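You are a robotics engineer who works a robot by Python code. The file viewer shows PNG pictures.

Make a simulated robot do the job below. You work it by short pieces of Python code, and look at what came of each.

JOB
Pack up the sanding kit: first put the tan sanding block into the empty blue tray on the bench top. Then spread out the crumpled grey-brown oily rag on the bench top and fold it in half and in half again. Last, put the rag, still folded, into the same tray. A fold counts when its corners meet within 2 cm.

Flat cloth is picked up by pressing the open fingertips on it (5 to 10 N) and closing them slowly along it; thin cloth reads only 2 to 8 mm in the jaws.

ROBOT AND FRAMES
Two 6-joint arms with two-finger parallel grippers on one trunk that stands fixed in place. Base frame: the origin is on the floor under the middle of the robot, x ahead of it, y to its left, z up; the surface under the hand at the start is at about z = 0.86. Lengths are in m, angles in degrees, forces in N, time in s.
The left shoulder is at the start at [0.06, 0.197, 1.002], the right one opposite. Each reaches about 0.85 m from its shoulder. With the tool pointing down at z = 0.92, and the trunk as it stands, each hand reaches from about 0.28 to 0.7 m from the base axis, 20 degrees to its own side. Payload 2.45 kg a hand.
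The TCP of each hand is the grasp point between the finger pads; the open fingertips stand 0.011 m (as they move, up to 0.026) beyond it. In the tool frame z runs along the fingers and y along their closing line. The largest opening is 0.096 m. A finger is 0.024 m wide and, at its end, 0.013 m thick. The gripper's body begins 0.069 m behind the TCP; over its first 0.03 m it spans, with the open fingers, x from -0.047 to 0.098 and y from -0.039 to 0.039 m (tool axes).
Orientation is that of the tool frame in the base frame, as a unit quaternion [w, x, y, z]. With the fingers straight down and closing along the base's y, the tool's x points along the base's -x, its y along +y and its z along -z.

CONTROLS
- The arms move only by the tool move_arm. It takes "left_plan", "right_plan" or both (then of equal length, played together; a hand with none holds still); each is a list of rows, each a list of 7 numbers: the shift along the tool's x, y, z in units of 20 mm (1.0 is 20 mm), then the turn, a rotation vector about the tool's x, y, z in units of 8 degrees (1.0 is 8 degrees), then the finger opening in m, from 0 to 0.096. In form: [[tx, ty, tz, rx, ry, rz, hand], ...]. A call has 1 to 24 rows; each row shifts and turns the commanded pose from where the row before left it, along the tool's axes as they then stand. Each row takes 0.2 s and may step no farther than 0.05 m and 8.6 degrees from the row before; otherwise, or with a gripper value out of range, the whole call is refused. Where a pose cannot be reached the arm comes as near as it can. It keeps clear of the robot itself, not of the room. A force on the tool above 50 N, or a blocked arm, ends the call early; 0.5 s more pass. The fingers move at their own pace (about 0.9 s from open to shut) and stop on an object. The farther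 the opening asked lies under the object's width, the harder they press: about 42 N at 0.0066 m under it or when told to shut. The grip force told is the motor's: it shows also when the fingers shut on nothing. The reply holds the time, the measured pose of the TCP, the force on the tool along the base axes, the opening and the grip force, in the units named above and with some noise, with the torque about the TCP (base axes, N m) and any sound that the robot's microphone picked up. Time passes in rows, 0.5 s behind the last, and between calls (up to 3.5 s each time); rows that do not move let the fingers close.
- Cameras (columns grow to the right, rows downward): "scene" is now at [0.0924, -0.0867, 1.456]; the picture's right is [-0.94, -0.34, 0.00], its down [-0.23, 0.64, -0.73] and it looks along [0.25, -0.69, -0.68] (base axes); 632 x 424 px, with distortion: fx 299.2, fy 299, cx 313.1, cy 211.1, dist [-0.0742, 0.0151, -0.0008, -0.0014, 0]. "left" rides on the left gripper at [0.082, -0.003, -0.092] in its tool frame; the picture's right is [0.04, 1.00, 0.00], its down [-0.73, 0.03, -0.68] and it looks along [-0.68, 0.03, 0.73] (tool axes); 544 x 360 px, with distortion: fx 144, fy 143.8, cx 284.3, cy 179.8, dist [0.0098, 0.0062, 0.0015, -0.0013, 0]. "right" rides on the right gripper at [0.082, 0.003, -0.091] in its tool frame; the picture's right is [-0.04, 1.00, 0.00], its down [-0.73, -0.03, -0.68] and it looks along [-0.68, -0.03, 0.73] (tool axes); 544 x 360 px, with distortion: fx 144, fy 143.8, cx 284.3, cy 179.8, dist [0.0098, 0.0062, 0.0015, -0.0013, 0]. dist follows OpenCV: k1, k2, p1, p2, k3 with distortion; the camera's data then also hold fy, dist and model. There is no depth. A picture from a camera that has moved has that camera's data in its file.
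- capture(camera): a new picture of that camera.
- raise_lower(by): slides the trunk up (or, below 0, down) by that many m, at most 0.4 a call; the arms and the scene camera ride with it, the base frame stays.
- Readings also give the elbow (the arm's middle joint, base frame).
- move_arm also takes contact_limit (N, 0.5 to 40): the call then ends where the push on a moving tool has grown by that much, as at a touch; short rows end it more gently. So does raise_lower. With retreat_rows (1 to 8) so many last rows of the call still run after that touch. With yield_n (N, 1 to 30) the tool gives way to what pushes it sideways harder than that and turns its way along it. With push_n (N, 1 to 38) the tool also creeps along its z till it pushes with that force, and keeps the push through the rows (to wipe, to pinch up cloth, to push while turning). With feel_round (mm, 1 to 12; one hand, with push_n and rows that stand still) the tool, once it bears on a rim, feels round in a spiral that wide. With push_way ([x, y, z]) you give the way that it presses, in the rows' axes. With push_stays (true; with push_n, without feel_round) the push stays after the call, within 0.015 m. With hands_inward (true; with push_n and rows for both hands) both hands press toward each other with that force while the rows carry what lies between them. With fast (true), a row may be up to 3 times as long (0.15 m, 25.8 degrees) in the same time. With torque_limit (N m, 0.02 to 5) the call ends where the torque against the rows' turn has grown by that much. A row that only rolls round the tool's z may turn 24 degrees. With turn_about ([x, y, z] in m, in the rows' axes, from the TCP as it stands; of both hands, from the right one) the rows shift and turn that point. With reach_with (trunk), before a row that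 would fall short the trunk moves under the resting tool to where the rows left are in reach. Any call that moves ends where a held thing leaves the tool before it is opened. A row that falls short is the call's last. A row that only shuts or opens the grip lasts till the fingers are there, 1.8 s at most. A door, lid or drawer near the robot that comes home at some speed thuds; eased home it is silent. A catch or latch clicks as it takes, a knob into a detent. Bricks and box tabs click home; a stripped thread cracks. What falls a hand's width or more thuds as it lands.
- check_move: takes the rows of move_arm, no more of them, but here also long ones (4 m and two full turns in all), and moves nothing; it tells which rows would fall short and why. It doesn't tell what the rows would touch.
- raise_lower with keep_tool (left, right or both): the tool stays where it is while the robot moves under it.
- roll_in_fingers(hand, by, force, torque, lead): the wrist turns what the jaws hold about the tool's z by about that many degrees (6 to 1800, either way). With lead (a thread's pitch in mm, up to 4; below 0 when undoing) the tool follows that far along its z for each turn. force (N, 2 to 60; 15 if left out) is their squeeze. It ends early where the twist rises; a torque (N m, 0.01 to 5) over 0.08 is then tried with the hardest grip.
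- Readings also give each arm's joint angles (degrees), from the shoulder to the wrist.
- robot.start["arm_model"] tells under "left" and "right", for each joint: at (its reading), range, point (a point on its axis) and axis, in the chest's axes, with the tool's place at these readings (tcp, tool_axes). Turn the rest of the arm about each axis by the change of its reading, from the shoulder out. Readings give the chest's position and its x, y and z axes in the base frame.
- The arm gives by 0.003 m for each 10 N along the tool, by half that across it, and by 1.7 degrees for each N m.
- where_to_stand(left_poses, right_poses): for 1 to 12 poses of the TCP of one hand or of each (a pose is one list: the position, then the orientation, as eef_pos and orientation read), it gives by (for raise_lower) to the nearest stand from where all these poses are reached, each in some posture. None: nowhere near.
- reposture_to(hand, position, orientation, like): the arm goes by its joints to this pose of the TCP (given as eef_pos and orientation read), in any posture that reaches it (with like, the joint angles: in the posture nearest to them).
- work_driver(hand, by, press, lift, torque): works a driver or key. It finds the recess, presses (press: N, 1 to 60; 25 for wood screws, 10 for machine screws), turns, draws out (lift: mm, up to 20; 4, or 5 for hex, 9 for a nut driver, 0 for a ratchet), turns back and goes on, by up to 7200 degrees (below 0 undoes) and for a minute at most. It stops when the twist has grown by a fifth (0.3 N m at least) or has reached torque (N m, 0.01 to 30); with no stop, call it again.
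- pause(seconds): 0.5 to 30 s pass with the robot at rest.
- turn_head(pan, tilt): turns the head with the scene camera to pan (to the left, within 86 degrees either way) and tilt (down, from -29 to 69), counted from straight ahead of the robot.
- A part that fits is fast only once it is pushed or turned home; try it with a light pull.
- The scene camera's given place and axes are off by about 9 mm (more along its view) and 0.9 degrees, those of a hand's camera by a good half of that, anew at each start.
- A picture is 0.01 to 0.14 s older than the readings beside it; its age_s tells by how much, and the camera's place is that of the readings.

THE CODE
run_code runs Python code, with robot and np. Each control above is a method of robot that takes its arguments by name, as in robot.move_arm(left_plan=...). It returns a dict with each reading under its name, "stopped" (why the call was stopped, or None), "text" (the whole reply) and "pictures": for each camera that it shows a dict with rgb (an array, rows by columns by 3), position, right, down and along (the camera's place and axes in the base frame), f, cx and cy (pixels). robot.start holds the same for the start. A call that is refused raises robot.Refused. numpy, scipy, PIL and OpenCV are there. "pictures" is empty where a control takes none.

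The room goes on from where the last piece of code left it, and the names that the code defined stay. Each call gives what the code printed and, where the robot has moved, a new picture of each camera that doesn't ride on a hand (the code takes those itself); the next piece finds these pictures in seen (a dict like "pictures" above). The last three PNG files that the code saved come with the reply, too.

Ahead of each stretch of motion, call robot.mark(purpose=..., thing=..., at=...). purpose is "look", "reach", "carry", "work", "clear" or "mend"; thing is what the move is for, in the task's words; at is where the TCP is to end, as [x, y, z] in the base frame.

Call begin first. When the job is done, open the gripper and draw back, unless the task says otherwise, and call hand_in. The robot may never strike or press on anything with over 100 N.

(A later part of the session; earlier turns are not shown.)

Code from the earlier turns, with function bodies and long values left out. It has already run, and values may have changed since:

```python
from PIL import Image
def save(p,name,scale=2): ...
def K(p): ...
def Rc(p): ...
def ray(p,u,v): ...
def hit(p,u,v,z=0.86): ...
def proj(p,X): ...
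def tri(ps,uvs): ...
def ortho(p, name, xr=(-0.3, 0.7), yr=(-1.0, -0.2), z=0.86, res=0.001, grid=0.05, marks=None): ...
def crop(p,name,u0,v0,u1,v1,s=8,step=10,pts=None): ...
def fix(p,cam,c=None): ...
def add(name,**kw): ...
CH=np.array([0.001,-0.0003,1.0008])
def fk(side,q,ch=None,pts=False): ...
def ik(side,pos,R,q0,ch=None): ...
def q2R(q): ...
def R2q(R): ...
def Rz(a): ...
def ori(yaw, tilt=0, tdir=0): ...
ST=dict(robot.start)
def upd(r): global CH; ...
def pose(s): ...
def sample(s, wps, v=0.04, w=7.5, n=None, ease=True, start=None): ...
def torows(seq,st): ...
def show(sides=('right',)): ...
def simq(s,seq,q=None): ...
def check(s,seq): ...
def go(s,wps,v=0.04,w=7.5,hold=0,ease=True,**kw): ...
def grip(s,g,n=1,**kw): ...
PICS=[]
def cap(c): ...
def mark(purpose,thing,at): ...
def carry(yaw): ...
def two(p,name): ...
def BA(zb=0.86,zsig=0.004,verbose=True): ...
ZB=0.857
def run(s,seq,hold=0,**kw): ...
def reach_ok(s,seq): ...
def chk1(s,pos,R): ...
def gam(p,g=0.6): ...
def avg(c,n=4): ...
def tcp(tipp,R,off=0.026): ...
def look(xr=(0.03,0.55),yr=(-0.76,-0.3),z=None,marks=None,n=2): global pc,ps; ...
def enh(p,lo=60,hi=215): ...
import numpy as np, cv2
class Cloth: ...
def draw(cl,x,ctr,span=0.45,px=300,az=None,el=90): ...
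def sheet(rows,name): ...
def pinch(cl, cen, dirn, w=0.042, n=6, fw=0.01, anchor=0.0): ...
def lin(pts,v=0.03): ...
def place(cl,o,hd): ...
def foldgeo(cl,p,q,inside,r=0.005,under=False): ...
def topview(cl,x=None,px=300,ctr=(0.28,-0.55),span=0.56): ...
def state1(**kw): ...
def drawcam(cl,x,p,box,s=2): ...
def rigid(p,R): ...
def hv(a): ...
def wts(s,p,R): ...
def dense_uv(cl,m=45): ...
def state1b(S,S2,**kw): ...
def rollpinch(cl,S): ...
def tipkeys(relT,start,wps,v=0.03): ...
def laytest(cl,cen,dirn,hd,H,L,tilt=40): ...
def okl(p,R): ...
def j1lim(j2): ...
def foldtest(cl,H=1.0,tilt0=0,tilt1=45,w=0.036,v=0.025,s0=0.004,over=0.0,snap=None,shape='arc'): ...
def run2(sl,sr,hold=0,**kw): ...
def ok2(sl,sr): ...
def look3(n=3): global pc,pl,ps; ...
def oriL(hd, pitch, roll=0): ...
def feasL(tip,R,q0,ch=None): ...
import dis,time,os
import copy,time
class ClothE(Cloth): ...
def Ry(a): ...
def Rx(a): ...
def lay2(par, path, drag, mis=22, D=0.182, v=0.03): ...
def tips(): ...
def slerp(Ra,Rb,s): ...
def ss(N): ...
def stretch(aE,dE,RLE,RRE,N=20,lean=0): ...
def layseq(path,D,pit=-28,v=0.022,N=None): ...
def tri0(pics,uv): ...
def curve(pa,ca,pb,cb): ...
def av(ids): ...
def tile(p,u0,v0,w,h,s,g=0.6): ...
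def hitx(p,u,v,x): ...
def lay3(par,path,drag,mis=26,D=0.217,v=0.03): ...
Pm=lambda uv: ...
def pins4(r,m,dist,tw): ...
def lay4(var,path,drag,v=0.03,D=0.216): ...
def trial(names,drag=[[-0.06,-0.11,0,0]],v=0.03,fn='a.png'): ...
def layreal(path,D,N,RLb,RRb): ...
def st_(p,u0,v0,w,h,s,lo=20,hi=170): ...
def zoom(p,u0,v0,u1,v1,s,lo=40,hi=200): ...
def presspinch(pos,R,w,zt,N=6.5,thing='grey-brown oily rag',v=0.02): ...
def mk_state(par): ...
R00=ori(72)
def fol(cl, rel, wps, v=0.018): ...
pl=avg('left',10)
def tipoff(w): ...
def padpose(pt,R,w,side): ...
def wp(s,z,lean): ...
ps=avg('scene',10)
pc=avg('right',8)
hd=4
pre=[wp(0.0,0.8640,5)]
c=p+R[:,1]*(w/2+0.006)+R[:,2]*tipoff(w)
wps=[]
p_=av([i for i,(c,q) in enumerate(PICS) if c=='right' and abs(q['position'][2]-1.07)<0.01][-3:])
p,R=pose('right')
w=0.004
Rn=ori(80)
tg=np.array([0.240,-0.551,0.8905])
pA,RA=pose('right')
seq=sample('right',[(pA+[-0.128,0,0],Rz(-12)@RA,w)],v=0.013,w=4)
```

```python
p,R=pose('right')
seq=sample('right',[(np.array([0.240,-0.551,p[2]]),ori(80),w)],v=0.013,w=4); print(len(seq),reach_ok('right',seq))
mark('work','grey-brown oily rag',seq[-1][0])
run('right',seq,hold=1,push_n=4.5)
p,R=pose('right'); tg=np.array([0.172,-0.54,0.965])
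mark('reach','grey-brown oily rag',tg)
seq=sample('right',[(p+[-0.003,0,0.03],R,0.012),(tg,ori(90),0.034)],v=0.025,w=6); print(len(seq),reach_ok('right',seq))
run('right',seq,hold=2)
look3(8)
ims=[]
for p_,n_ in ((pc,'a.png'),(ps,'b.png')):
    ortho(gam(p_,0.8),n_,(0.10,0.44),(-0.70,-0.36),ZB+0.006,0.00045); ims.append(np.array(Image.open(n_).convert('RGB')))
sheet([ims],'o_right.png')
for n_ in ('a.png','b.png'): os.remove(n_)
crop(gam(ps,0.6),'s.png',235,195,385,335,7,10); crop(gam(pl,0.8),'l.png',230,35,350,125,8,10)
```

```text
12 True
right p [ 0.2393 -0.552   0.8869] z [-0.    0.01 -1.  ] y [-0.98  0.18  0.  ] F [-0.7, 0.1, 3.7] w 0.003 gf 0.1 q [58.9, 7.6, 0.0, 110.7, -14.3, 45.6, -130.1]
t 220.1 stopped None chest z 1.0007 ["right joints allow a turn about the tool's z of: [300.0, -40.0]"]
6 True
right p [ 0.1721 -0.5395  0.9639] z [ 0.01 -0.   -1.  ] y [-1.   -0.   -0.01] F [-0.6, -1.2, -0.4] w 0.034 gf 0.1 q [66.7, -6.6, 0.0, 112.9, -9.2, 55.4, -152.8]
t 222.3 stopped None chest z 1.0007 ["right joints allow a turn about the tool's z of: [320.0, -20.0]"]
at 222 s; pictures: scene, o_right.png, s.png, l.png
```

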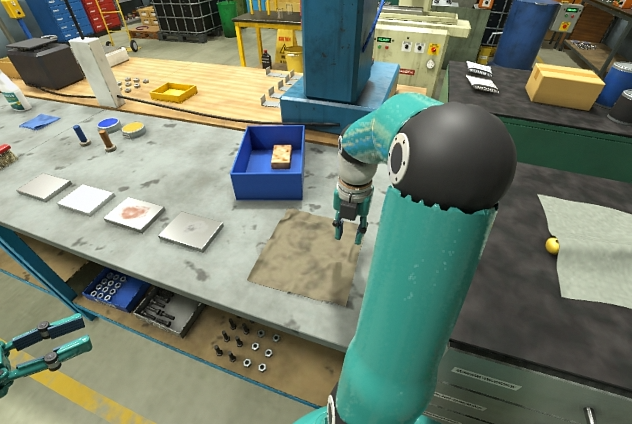

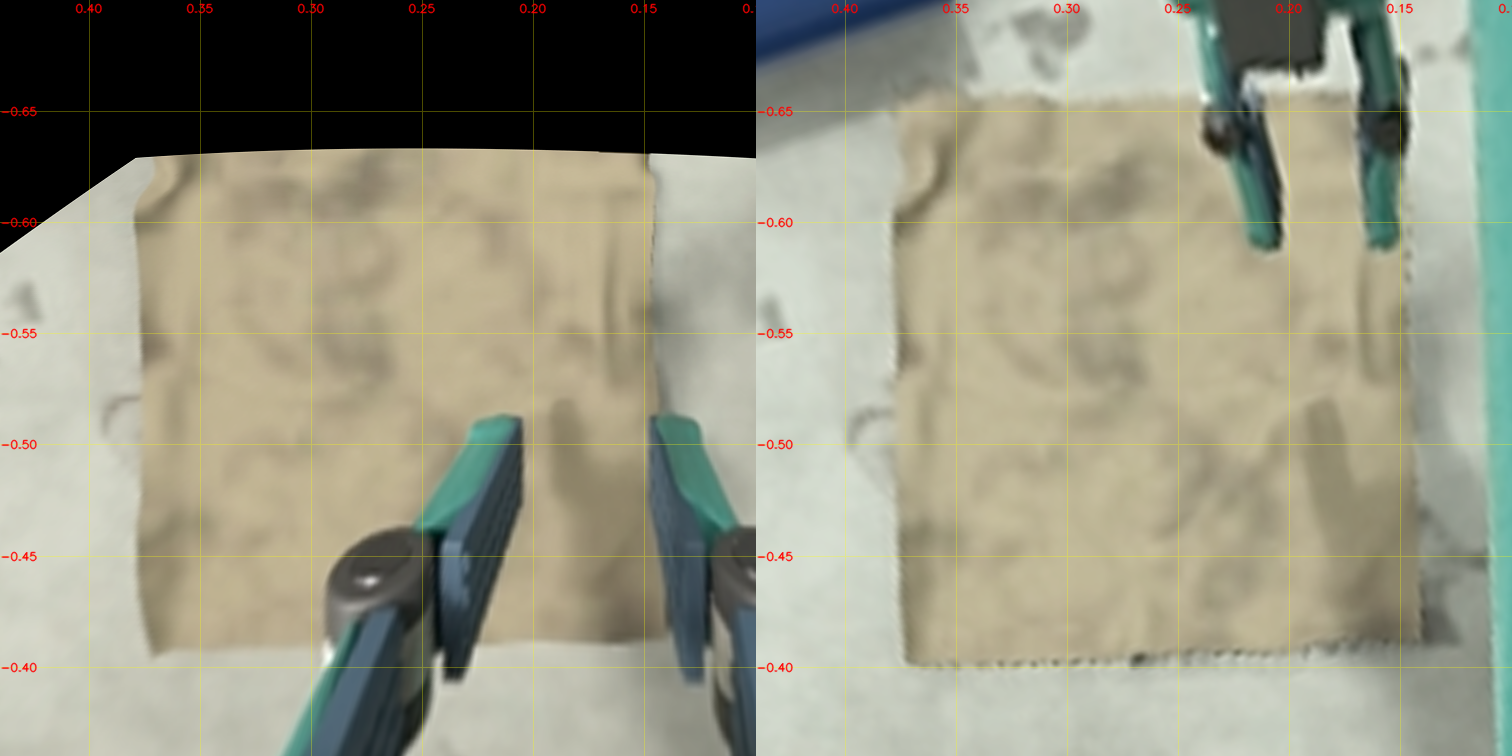

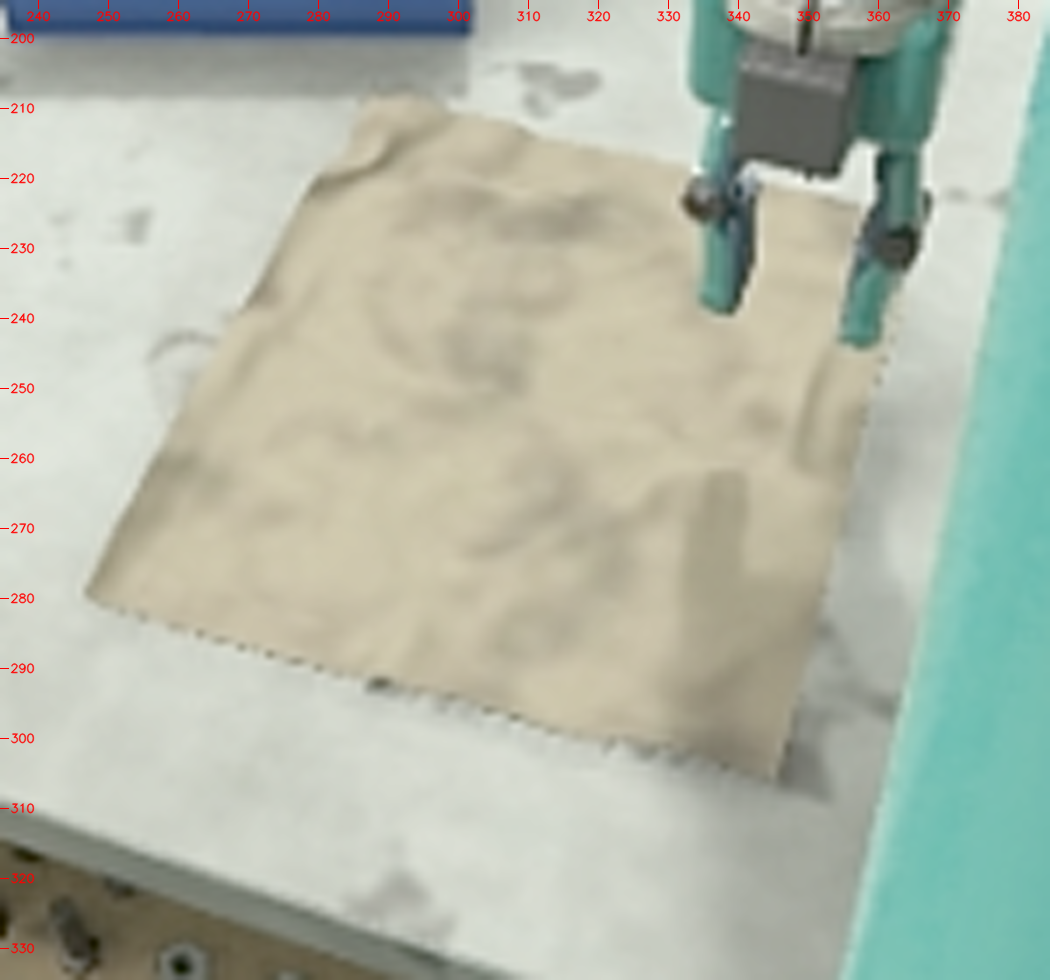

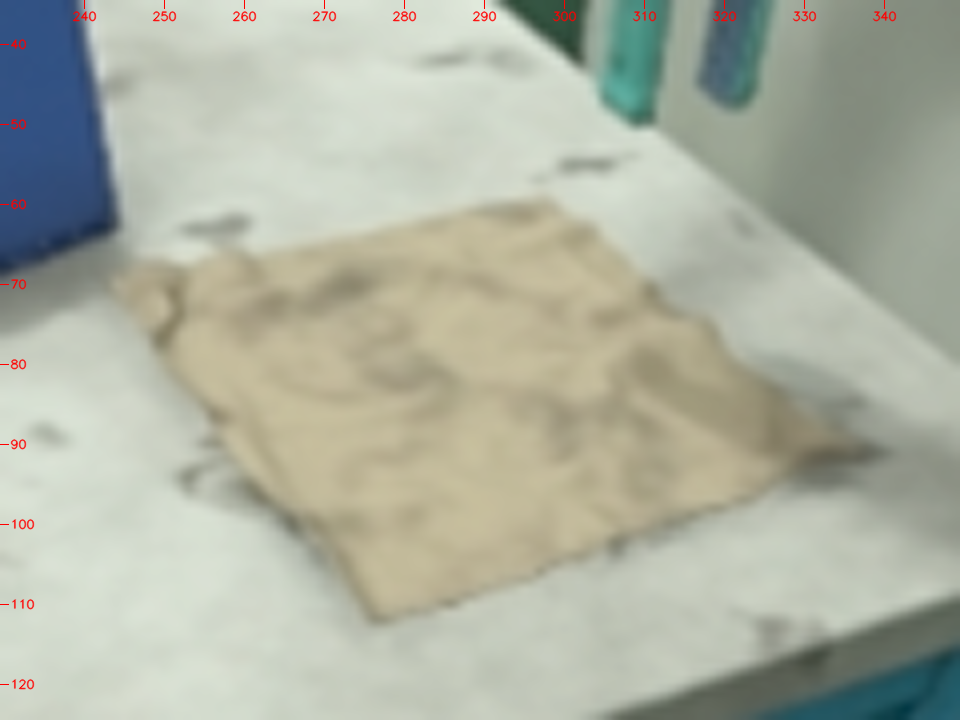

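```python
def calib(par):
    cl=Cloth(S=0.232,S2=0.25,**par); place(cl,(0.264,-0.578),-17.5); cl.settle(0.04)
    rel,g=pinch(cl,(0.019,0.075),(1,0),w=0.036); x0=cl.x.copy()
    fol(cl,rel,[(g,R00),([0.262,-0.526,0.064],ori(72,30,195))],v=0.02); cl.settle(0.1,cl.last)
    return [topview(cl,x0,px=300,ctr=(0.38,-0.5),span=0.36),drawcam(cl,cl.x+[0,0,ZB+0.004],sLift,(205,175,345,315),2)]
ids=[i for i,(c,q) in enumerate(PICS) if c=='scene']
sLift=ps
cols=[]; t0=time.time()
for par in (dict(N=14,c=0.007,k=150,mu=0.7,mus=0.6),dict(N=14,c=0.011,k=150,mu=0.7,mus=0.6),dict(N=14,c=0.011,k=150,kd=1.0,mu=0.7,mus=0.6),dict(N=14,c=0.011,k=10,mu=0.7,mus=0.6,diag=1),dict(N=17,c=0.009,k=100,mu=0.7,mus=0.6,diag=2)):
    a,b=calib(par); cols.append(np.vstack([a,cv2.resize(b,(300,300))])); print(par,time.time()-t0)
sheet([cols],'a.png')
```

```text
{'N': 14, 'c': 0.007, 'k': 150, 'mu': 0.7, 'mus': 0.6} 2.9040660858154297
{'N': 14, 'c': 0.011, 'k': 150, 'mu': 0.7, 'mus': 0.6} 6.736217737197876
{'N': 14, 'c': 0.011, 'k': 150, 'kd': 1.0, 'mu': 0.7, 'mus': 0.6} 10.349847793579102
{'N': 14, 'c': 0.011, 'k': 10, 'mu': 0.7, 'mus': 0.6, 'diag': 1} 13.598664999008179
{'N': 17, 'c': 0.009, 'k': 100, 'mu': 0.7, 'mus': 0.6, 'diag': 2} 23.68163514137268
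at 222 s; pictures: a.png
```

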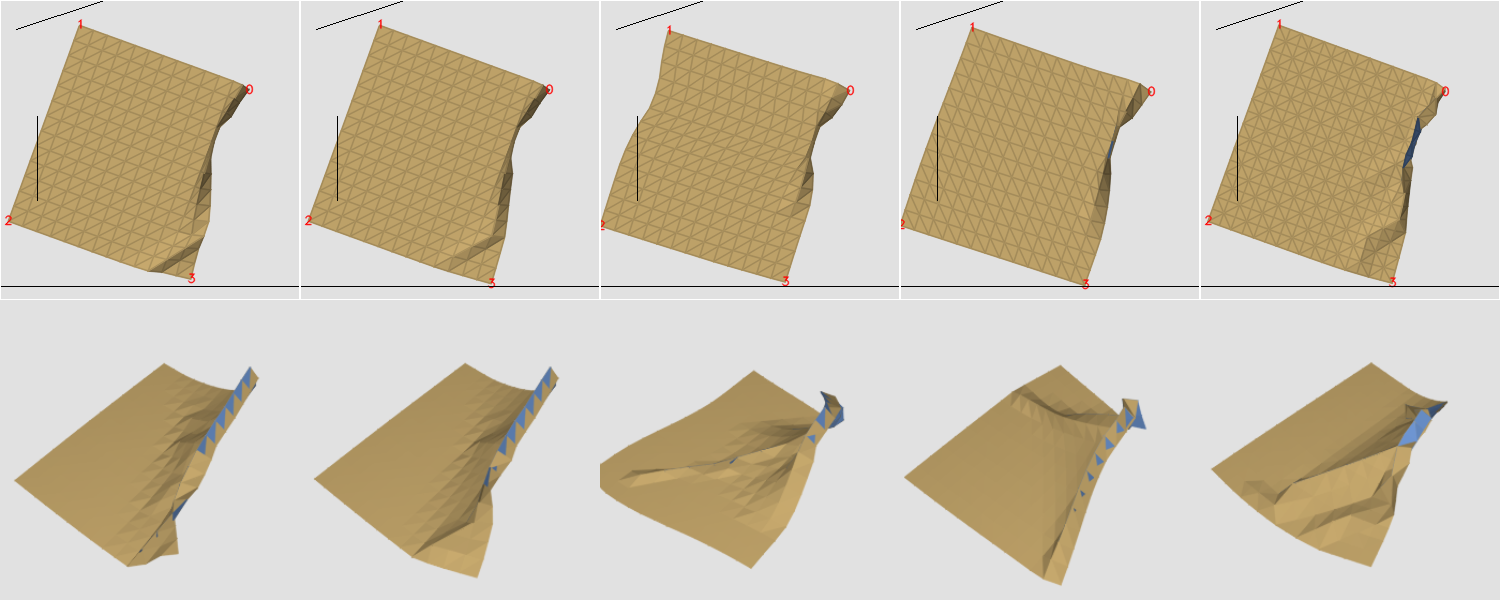

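```python
PV=[dict(N=14,c=0.011,k=150,kd=1.0,mu=0.7,mus=0.6),dict(N=14,c=0.011,k=150,mu=0.7,mus=0.6),dict(N=14,c=0.010,k=100,kd=5,mu=0.5,mus=0.6,diag=2),dict(N=14,c=0.009,k=100,kd=0.2,mu=0.6,mus=0.6,diag=1)]
_pc={}
def pinched(par,cen,dirn,w):
    key=str((par,cen,dirn,w))
    if key not in _pc:
        cl=Cloth(S=0.232,S2=0.25,**par); place(cl,(0.145,-0.657),0); cl.settle(0.04); rel,g=pinch(cl,cen,dirn,w=w,n=4); _pc[key]=(cl,rel,g)
    cl,rel,g=_pc[key]; return copy.deepcopy(cl),rel,g
def fold1(par,path,w=0.032,v=0.025,snaps=3):
    cl,rel,g=pinched(par,(w/2+0.001,0.125),(1,0),w)
    K=lin([[g[0],g[1],g[2],0]]+[[x,g[1],z,t] for x,z,t in path],v); sn=[]
    cl.follow([r[:3]+rel@Ry(r[3]).T for r in K],snap=sn); cl.settle(0.1,cl.last); held=cl.x.copy(); cl.release(0.4); c=cl.corners()
    return cl,[sn[len(sn)//3],sn[2*len(sn)//3],cl.x.copy()],np.round([np.linalg.norm(c[0]-c[1]),np.linalg.norm(c[3]-c[2])],3)
FP={'low':[(0.185,0.028,5),(0.23,0.036,20),(0.29,0.033,32),(0.335,0.018,38)],
    'mid':[(0.175,0.04,0),(0.215,0.068,12),(0.28,0.065,28),(0.338,0.018,38)],
    'high':[(0.175,0.06,0),(0.21,0.105,10),(0.27,0.11,25),(0.32,0.06,35),(0.34,0.018,38)]}
def ftrial(names,pv,fn='a.png',**kw):
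    rows=[]
    for nm in names:
        row=[]
        for par in pv:
            cl,sn,d=fold1(par,FP[nm],**kw); print(nm,d); row+=[topview(cl,x,px=200,ctr=(0.27,-0.532),span=0.32) for x in sn]
        rows.append(row)
    sheet(rows,fn)
t0=time.time(); ftrial(['low','mid','high'],PV[:3]); print(time.time()-t0)
```

```text
low [0.054 0.112]
low [0.025 0.071]
low [0.031 0.066]
mid [0.052 0.136]
mid [0.017 0.046]
mid [0.093 0.12 ]
high [0.054 0.164]
high [0.056 0.054]
high [0.134 0.134]
84.83393454551697
at 222 s; pictures: a.png
```

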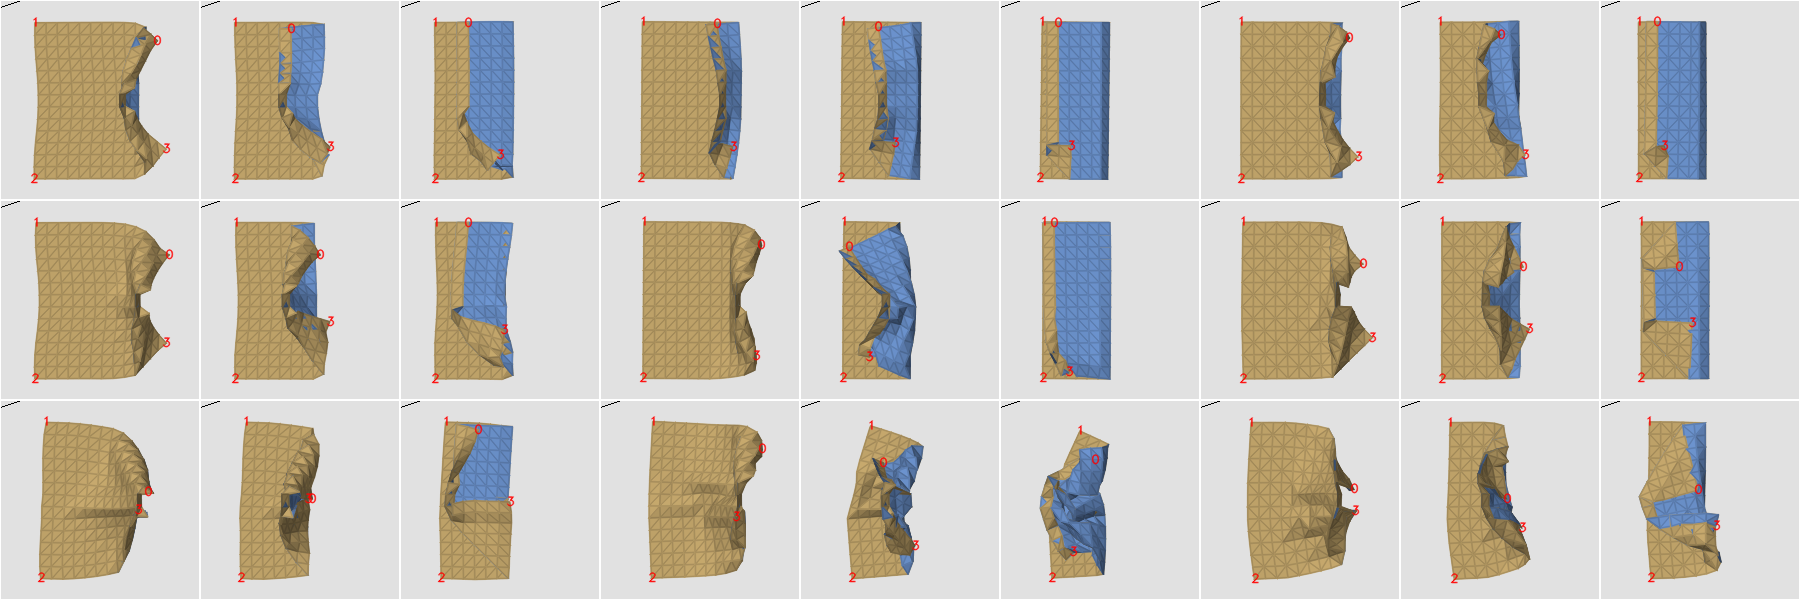

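```python
FP.update({'vlow':[(0.185,0.016,10),(0.23,0.02,28),(0.29,0.02,36),(0.352,0.016,38)],
 'vlow2':[(0.185,0.008,0),(0.23,0.012,10),(0.29,0.014,25),(0.352,0.014,38)]})
t0=time.time(); ftrial(['vlow','vlow2'],PV); print(time.time()-t0)
```

```text
vlow [0.032 0.046]
vlow [0.031 0.152]
vlow [0.019 0.087]
vlow [0.12  0.075]
vlow2 [0.054 0.165]
vlow2 [0.187 0.184]
vlow2 [0.228 0.227]
vlow2 [0.168 0.126]
56.131261348724365
at 222 s; pictures: none, as the robot has not moved
```

```python
im=Image.open('a.png'); print(im.size); im.resize((1800,300)).save('b.png')
```

```text
(2400, 400)
at 222 s; pictures: b.png
```

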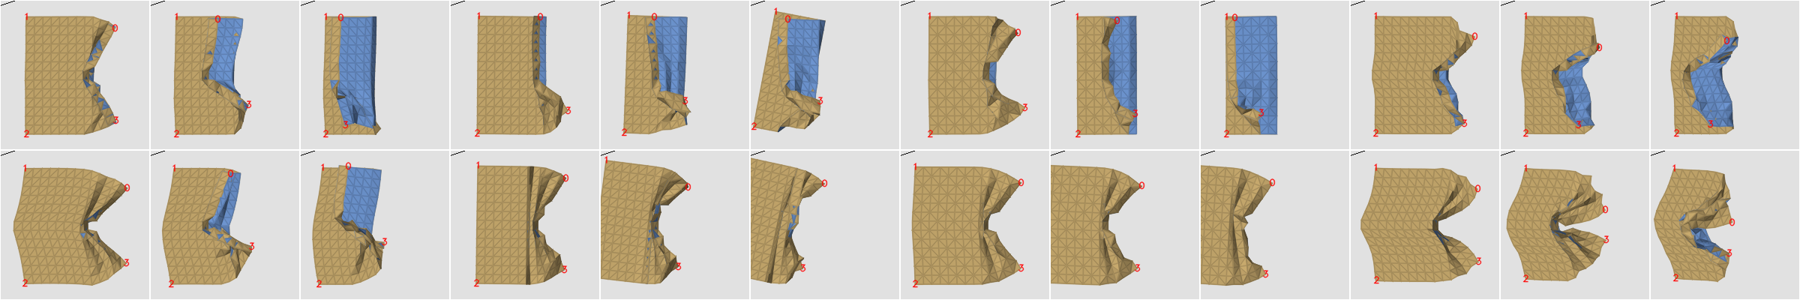

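```python
def ftrial(specs,pv,fn='a.png'):
    rows=[]
    for nm,kw in specs:
        row=[]
        for par in pv:
            cl,sn,d=fold1(par,FP[nm],**kw); print(nm,kw,d); row+=[topview(cl,x,px=150,ctr=(0.27,-0.532),span=0.32) for x in sn]
        rows.append(row)
    sheet(rows,fn)
FP.update({'lean70':[(0.172,0.022,30),(0.20,0.038,62),(0.26,0.038,68),(0.32,0.028,60),(0.356,0.016,50)],
 'low45':[(0.178,0.03,12),(0.215,0.045,35),(0.29,0.04,40),(0.356,0.016,38)]})
t0=time.time(); ftrial([('lean70',{}),('low45',{}),('low45',dict(w=0.022))],PV); print(time.time()-t0)
```

```text
lean70 {} [0.022 0.081]
lean70 {} [0.009 0.016]
lean70 {} [0.019 0.019]
lean70 {} [0.118 0.075]
low45 {} [0.019 0.124]
low45 {} [0.008 0.061]
low45 {} [0.092 0.019]
low45 {} [0.113 0.077]
low45 {'w': 0.022} [0.033 0.093]
low45 {'w': 0.022} [0.124 0.107]
low45 {'w': 0.022} [0.019 0.118]
low45 {'w': 0.022} [0.104 0.102]
106.19108867645264
at 222 s; pictures: a.png
```

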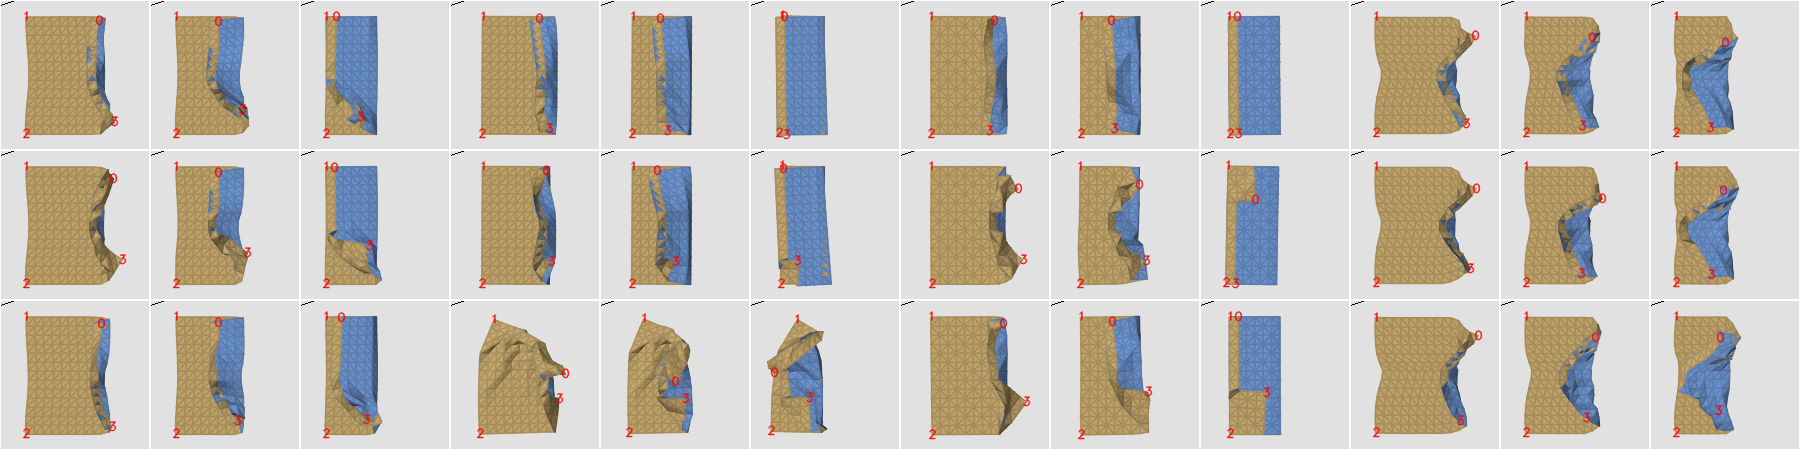

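```python
qR0=np.array(ST['right_joint angles'])
def maxlean(tip,yaw,tdir,ch=None,q0=None):
    best=None; q=qR0.copy() if q0 is None else q0
    for t in range(0,86,5):
        R=ori(yaw,t,tdir); q,e=ik('right',tcp(tip,R),R,q,ch)
        if e>1.5 or abs(q[5])>113.5 or q[3]>145 or q[3]<12: break
        best=(t,np.round(q[[0,1,3,4,5,6]]).astype(int).tolist())
    return best
for dz in (0,0.1,-0.1):
    ch=CH+[0,0,dz]; print('dz',dz)
    for x,h in ((0.17,0.022),(0.20,0.038),(0.24,0.038),(0.28,0.035),(0.32,0.028),(0.355,0.016)): print('  xfold',x,maxlean([x,-0.533,0.861+h],91,181,ch))
    for y,h in ((-0.63,0.022),(-0.60,0.038),(-0.54,0.038),(-0.48,0.03),(-0.425,0.016)): print('  yfold',y,maxlean([0.26,y,0.861+h],0,-90,ch,np.array([60,5,0,110,-10,45,-60.])))
```

```text
dz 0
  xfold 0.17 (80, [44, 44, 90, -52, 111, -105])
  xfold 0.2 (75, [41, 42, 85, -50, 112, -108])
  xfold 0.24 (65, [38, 41, 80, -46, 110, -111])
  xfold 0.28 (60, [35, 44, 71, -44, 111, -113])
  xfold 0.32 (55, [33, 48, 61, -42, 112, -115])
  xfold 0.355 (50, [32, 52, 52, -40, 112, -116])
  yfold -0.63 (85, [46, 36, 139, -137, 101, 86])
  yfold -0.6 (85, [41, 34, 143, -132, 103, 88])
  yfold -0.54 (45, [34, 1, 143, -102, 50, 50])
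  yfold -0.48 (35, [27, -3, 145, -85, 47, 41])
  yfold -0.425 (20, [26, -5, 143, -62, 41, 22])
dz 0.1
  xfold 0.17 (85, [47, 62, 79, -54, 111, -101])
  xfold 0.2 (80, [44, 59, 77, -52, 110, -103])
  xfold 0.24 (75, [41, 60, 69, -50, 111, -107])
  xfold 0.28 (70, [38, 63, 60, -48, 113, -110])
  xfold 0.32 (60, [36, 62, 54, -44, 109, -112])
  xfold 0.355 (55, [34, 67, 43, -43, 110, -115])
  yfold -0.63 (85, [51, 55, 128, -140, 107, 92])
  yfold -0.6 (85, [46, 54, 134, -135, 110, 95])
  yfold -0.54 (45, [40, 21, 144, -123, 57, 77])
  yfold -0.48 (25, [39, 13, 143, -102, 34, 55])
  yfold -0.425 (10, [40, 12, 142, -76, 23, 31])
dz -0.1
  xfold 0.17 (70, [40, 27, 93, -50, 113, -114])
  xfold 0.2 (60, [37, 23, 87, -47, 112, -118])
  xfold 0.24 (55, [35, 26, 79, -44, 113, -119])
  xfold 0.28 (45, [33, 27, 72, -39, 110, -120])
  xfold 0.32 (40, [31, 31, 64, -37, 110, -120])
  xfold 0.355 (35, [30, 34, 58, -35, 109, -120])
  yfold -0.63 (85, [41, 15, 142, -133, 89, 73])
  yfold -0.6 (75, [34, 3, 144, -122, 77, 62])
  yfold -0.54 (60, [22, -8, 143, -99, 68, 46])
  yfold -0.48 (50, [10, -12, 144, -81, 69, 39])
  yfold -0.425 (40, [2, -13, 143, -67, 70, 35])
at 222 s; pictures: none, as the robot has not moved
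```

```python
import inspect
look3(3)
```

```text
at 222 s; pictures: r.png, l.png, s.png
```

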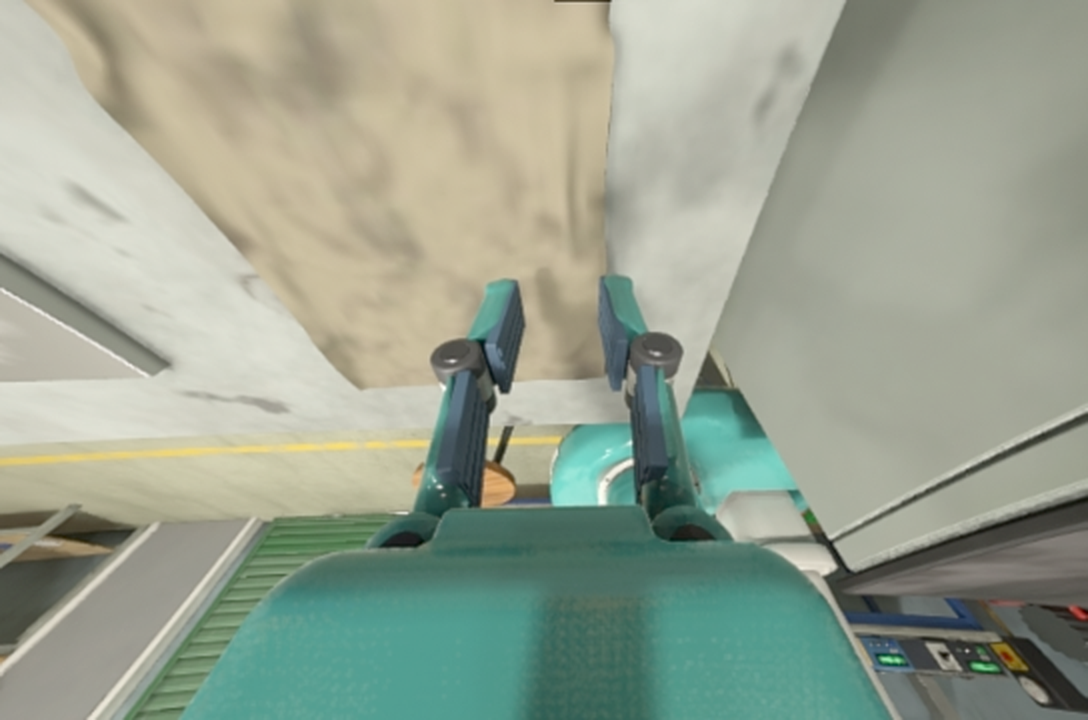

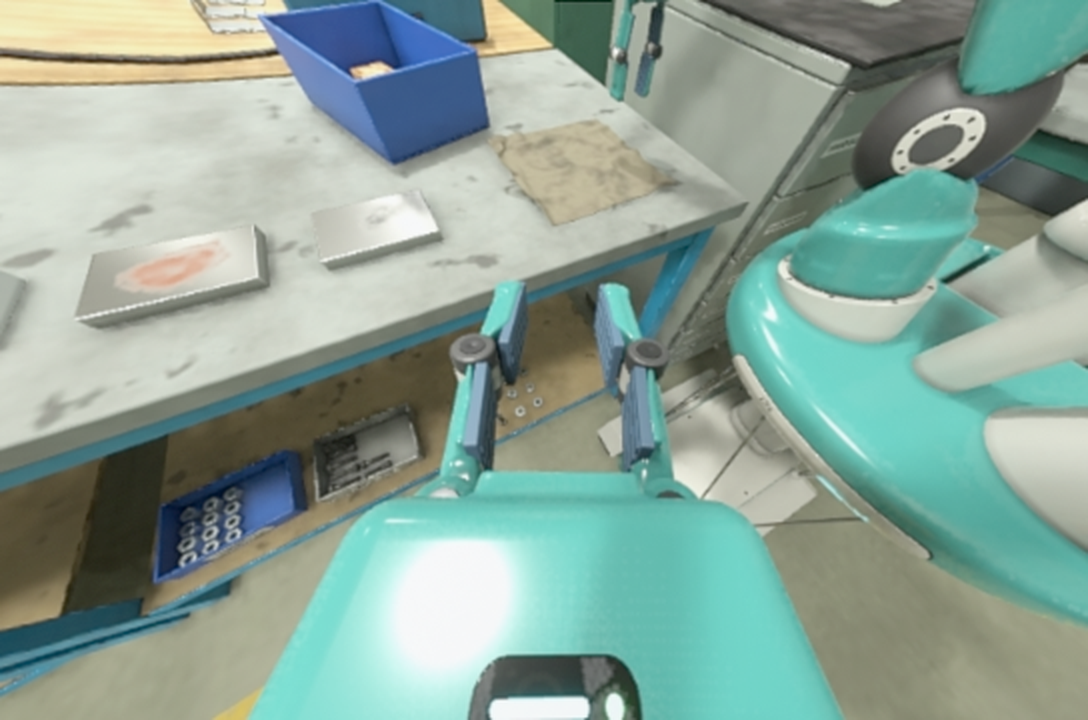

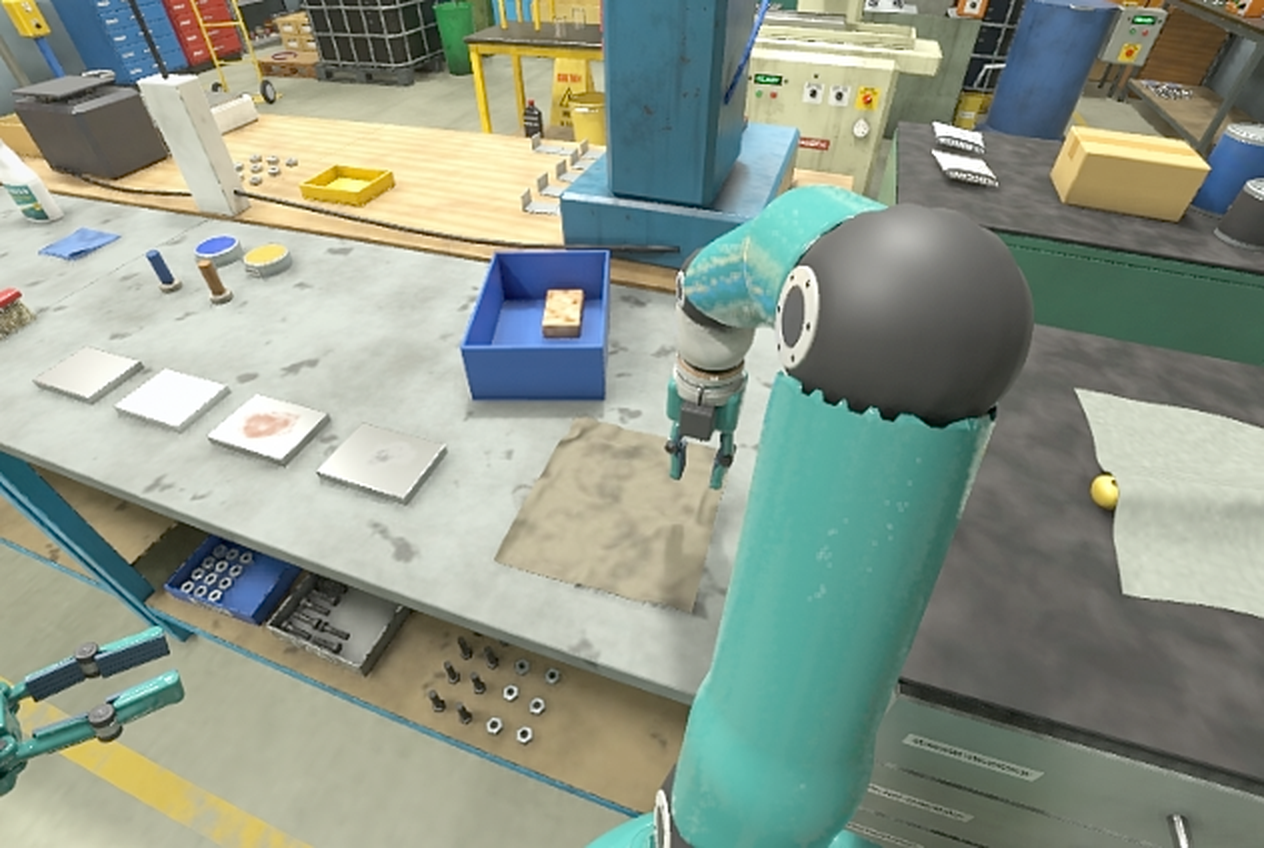

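```python
print(FP); print(PV)
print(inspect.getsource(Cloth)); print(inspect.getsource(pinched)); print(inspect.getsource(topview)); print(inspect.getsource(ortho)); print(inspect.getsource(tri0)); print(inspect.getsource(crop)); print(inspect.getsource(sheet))
show()
```

```text
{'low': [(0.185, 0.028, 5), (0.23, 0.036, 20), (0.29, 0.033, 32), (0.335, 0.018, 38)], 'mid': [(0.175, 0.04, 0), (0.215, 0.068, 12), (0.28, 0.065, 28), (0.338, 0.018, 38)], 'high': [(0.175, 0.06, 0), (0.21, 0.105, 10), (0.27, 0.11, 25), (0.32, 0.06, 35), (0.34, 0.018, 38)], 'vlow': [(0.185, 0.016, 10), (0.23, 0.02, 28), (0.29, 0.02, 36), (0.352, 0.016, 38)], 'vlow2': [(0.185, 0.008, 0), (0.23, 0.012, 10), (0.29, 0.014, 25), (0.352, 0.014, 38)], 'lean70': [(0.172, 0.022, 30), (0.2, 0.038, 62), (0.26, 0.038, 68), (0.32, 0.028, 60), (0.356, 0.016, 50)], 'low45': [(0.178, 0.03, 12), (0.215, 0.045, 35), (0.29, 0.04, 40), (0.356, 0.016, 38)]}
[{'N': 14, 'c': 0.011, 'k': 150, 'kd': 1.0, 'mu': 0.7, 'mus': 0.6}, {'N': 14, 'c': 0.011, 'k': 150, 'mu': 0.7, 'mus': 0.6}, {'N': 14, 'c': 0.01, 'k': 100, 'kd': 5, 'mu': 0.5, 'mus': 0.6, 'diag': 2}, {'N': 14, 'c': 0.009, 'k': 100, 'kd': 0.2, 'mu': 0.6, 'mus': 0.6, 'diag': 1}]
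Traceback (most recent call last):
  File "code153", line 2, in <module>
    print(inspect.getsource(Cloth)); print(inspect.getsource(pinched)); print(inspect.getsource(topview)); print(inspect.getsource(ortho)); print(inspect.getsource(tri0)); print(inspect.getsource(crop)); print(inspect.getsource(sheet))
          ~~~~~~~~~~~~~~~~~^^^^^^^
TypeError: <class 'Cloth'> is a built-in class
at 222 s; pictures: none, as the robot has not moved
```

```python
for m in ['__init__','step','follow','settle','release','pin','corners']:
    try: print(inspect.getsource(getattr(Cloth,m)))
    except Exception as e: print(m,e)
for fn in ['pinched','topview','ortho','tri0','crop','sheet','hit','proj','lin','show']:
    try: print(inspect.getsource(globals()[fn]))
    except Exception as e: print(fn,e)
show()
import time; t0=time.time()
ftrial([('lean70',{})],[PV[1],PV[2]]); print(time.time()-t0)
```

```text
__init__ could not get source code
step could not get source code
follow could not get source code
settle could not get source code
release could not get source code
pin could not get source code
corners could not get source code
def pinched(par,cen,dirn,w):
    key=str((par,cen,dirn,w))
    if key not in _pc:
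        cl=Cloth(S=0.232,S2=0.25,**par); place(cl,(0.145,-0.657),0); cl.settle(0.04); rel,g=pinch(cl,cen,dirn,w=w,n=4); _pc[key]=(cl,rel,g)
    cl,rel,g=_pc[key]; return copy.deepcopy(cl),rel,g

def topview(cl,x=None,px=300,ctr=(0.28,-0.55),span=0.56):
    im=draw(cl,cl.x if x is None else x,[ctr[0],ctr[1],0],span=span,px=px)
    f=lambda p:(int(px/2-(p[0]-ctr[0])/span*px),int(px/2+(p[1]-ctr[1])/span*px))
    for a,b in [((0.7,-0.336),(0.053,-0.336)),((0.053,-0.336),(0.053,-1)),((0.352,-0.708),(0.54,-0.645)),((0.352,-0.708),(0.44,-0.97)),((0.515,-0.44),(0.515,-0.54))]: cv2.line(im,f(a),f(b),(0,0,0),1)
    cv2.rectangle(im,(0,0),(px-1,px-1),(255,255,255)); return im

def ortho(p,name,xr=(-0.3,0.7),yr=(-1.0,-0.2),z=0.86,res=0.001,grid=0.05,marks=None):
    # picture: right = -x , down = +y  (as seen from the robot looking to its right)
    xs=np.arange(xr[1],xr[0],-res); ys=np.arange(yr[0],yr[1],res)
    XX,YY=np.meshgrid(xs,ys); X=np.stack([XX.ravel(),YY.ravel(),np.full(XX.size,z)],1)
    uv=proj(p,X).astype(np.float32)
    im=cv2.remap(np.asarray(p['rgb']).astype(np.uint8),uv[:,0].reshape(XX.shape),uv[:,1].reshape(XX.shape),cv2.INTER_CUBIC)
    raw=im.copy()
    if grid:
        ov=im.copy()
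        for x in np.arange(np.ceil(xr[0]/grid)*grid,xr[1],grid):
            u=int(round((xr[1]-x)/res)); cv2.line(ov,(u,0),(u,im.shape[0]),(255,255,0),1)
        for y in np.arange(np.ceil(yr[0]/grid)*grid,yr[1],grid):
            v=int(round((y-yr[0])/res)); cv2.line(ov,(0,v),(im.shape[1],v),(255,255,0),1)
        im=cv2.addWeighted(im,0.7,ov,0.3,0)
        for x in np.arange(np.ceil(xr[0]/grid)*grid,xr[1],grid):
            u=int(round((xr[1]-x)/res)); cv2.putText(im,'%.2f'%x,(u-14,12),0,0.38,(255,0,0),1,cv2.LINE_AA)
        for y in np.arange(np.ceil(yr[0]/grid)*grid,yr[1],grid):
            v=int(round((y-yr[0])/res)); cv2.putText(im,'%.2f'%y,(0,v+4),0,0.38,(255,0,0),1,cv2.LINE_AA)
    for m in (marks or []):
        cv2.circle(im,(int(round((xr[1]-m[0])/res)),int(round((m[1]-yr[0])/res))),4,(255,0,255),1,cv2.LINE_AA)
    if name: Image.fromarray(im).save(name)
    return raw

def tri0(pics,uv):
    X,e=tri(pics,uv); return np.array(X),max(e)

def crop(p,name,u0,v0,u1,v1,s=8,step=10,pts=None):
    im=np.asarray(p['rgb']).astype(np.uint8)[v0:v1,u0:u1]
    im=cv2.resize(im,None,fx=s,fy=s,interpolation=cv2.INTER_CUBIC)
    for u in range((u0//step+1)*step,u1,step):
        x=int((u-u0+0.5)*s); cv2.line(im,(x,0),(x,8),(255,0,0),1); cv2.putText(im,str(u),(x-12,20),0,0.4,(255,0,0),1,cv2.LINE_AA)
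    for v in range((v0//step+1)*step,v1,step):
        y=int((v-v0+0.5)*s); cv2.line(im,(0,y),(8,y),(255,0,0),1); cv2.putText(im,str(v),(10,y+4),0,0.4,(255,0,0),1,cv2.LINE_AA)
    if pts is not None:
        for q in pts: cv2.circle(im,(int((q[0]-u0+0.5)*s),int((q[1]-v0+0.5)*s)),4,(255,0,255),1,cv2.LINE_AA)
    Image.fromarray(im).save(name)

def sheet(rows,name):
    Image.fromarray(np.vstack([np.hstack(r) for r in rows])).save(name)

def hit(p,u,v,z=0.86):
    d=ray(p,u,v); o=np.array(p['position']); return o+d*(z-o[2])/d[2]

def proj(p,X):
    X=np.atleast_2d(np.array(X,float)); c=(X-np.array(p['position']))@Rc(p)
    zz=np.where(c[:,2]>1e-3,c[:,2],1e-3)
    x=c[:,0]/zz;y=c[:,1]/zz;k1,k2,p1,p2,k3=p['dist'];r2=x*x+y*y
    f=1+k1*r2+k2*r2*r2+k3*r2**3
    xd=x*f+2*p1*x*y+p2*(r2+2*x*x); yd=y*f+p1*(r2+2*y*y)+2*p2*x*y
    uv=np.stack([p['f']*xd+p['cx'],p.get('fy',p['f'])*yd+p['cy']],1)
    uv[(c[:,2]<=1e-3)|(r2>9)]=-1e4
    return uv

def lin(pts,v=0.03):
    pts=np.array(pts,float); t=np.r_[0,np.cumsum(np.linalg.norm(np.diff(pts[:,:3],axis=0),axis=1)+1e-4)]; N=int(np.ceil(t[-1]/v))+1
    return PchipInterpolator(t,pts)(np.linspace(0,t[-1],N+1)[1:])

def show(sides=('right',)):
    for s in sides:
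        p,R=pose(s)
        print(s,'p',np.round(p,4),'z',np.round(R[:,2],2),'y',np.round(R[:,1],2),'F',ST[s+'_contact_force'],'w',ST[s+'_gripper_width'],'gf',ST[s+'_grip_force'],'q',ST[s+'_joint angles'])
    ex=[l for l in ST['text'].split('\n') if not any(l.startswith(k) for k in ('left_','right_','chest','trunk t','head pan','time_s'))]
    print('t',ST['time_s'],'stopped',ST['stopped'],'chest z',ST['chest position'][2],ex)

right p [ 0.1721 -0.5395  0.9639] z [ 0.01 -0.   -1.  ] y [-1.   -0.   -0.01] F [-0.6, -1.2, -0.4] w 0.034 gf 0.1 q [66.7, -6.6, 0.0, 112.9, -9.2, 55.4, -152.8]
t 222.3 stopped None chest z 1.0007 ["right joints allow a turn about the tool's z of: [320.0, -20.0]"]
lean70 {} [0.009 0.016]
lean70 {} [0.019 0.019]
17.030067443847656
at 222 s; pictures: a.png
```

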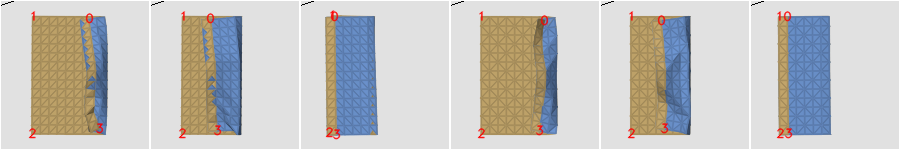

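```python
a=ortho(pc,'a.png',xr=(0.08,0.42),yr=(-0.70,-0.36),z=0.863,res=0.0004,grid=0.02)
b=ortho(ps,'b.png',xr=(0.08,0.42),yr=(-0.70,-0.36),z=0.860,res=0.0004,grid=0.02)
p,R=pose('right')
# fingertip inner corners projected
for s in (1,-1):
    X=p+R[:,1]*s*0.017+R[:,2]*tipoff(0.034); print(X, proj(pc,X))
crop(pc,'c.png',220,90,350,210,s=7)
```

```text
[ 0.15523822 -0.53956911  0.93942249] [[299.60548508 149.82228258]]
[ 0.18923767 -0.53956884  0.93961485] [[260.34258565 151.27262481]]
at 222 s; pictures: a.png, b.png, c.png
```

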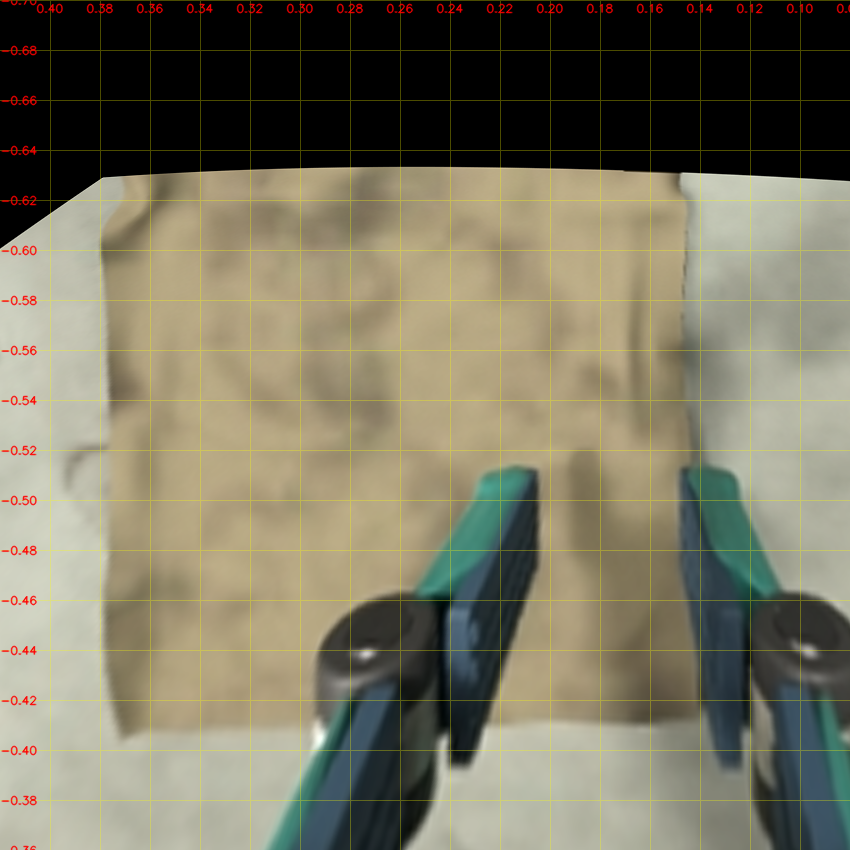

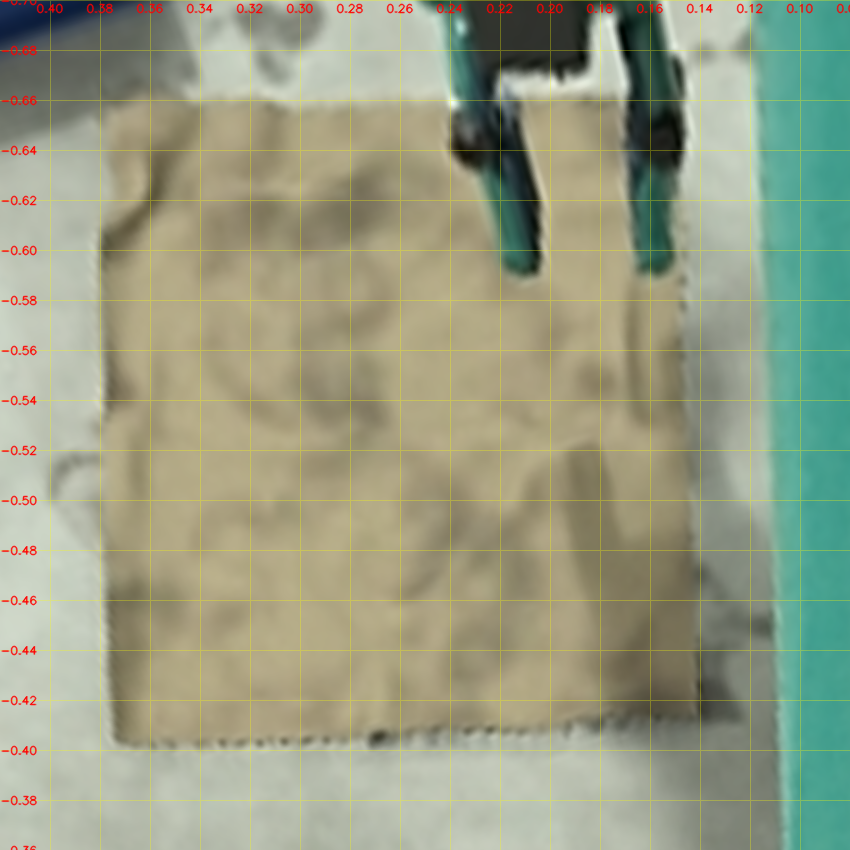

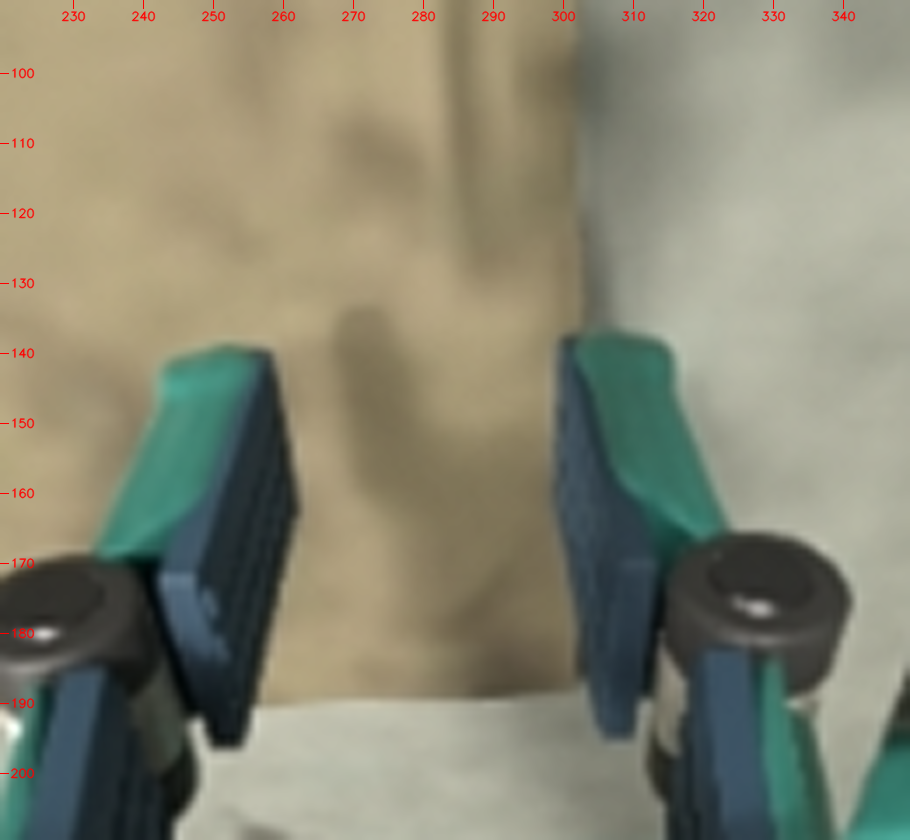

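```python
r=presspinch((0.166,-0.535),ori(91),0.034,0.8875)
look3(3)
crop(pc,'c.png',180,40,400,220,s=5)
crop(pl,'b.png',230,35,350,125,s=8)
ortho(ps,'a.png',xr=(0.08,0.42),yr=(-0.70,-0.36),z=0.860,res=0.0005,grid=0.02);
```

```text
right p [ 0.1656 -0.5346  0.8894] z [-0. -0. -1.] y [-1.   -0.02  0.  ] F [1.0, 1.1, -0.4] w 0.034 gf 0.0 q [69.2, 0.0, 0.0, 120.8, -11.1, 40.8, -153.0]
t 223.9 stopped None chest z 1.0007 ["right joints allow a turn about the tool's z of: [320.0, -20.0]"]
right p [ 0.1656 -0.5349  0.887 ] z [-0. -0. -1.] y [-1.   -0.02  0.  ] F [0.6, 0.5, 6.0] w 0.034 gf 0.2 q [69.3, 0.3, 0.0, 121.0, -11.1, 40.3, -153.1]
t 224.8 stopped None chest z 1.0008 ["right joints allow a turn about the tool's z of: [320.0, -20.0]"]
right p [ 0.1659 -0.5349  0.8866] z [-0. -0. -1.] y [-1.   -0.02  0.  ] F [-0.3, 1.4, 5.9] w 0.0027 gf 11.8 q [69.3, 0.5, 0.0, 120.7, -11.0, 40.6, -153.2]
t 235.0 stopped None chest z 1.0007 ["right joints allow a turn about the tool's z of: [320.0, -20.0]"]
at 235 s; pictures: scene, c.png, b.png, a.png
```

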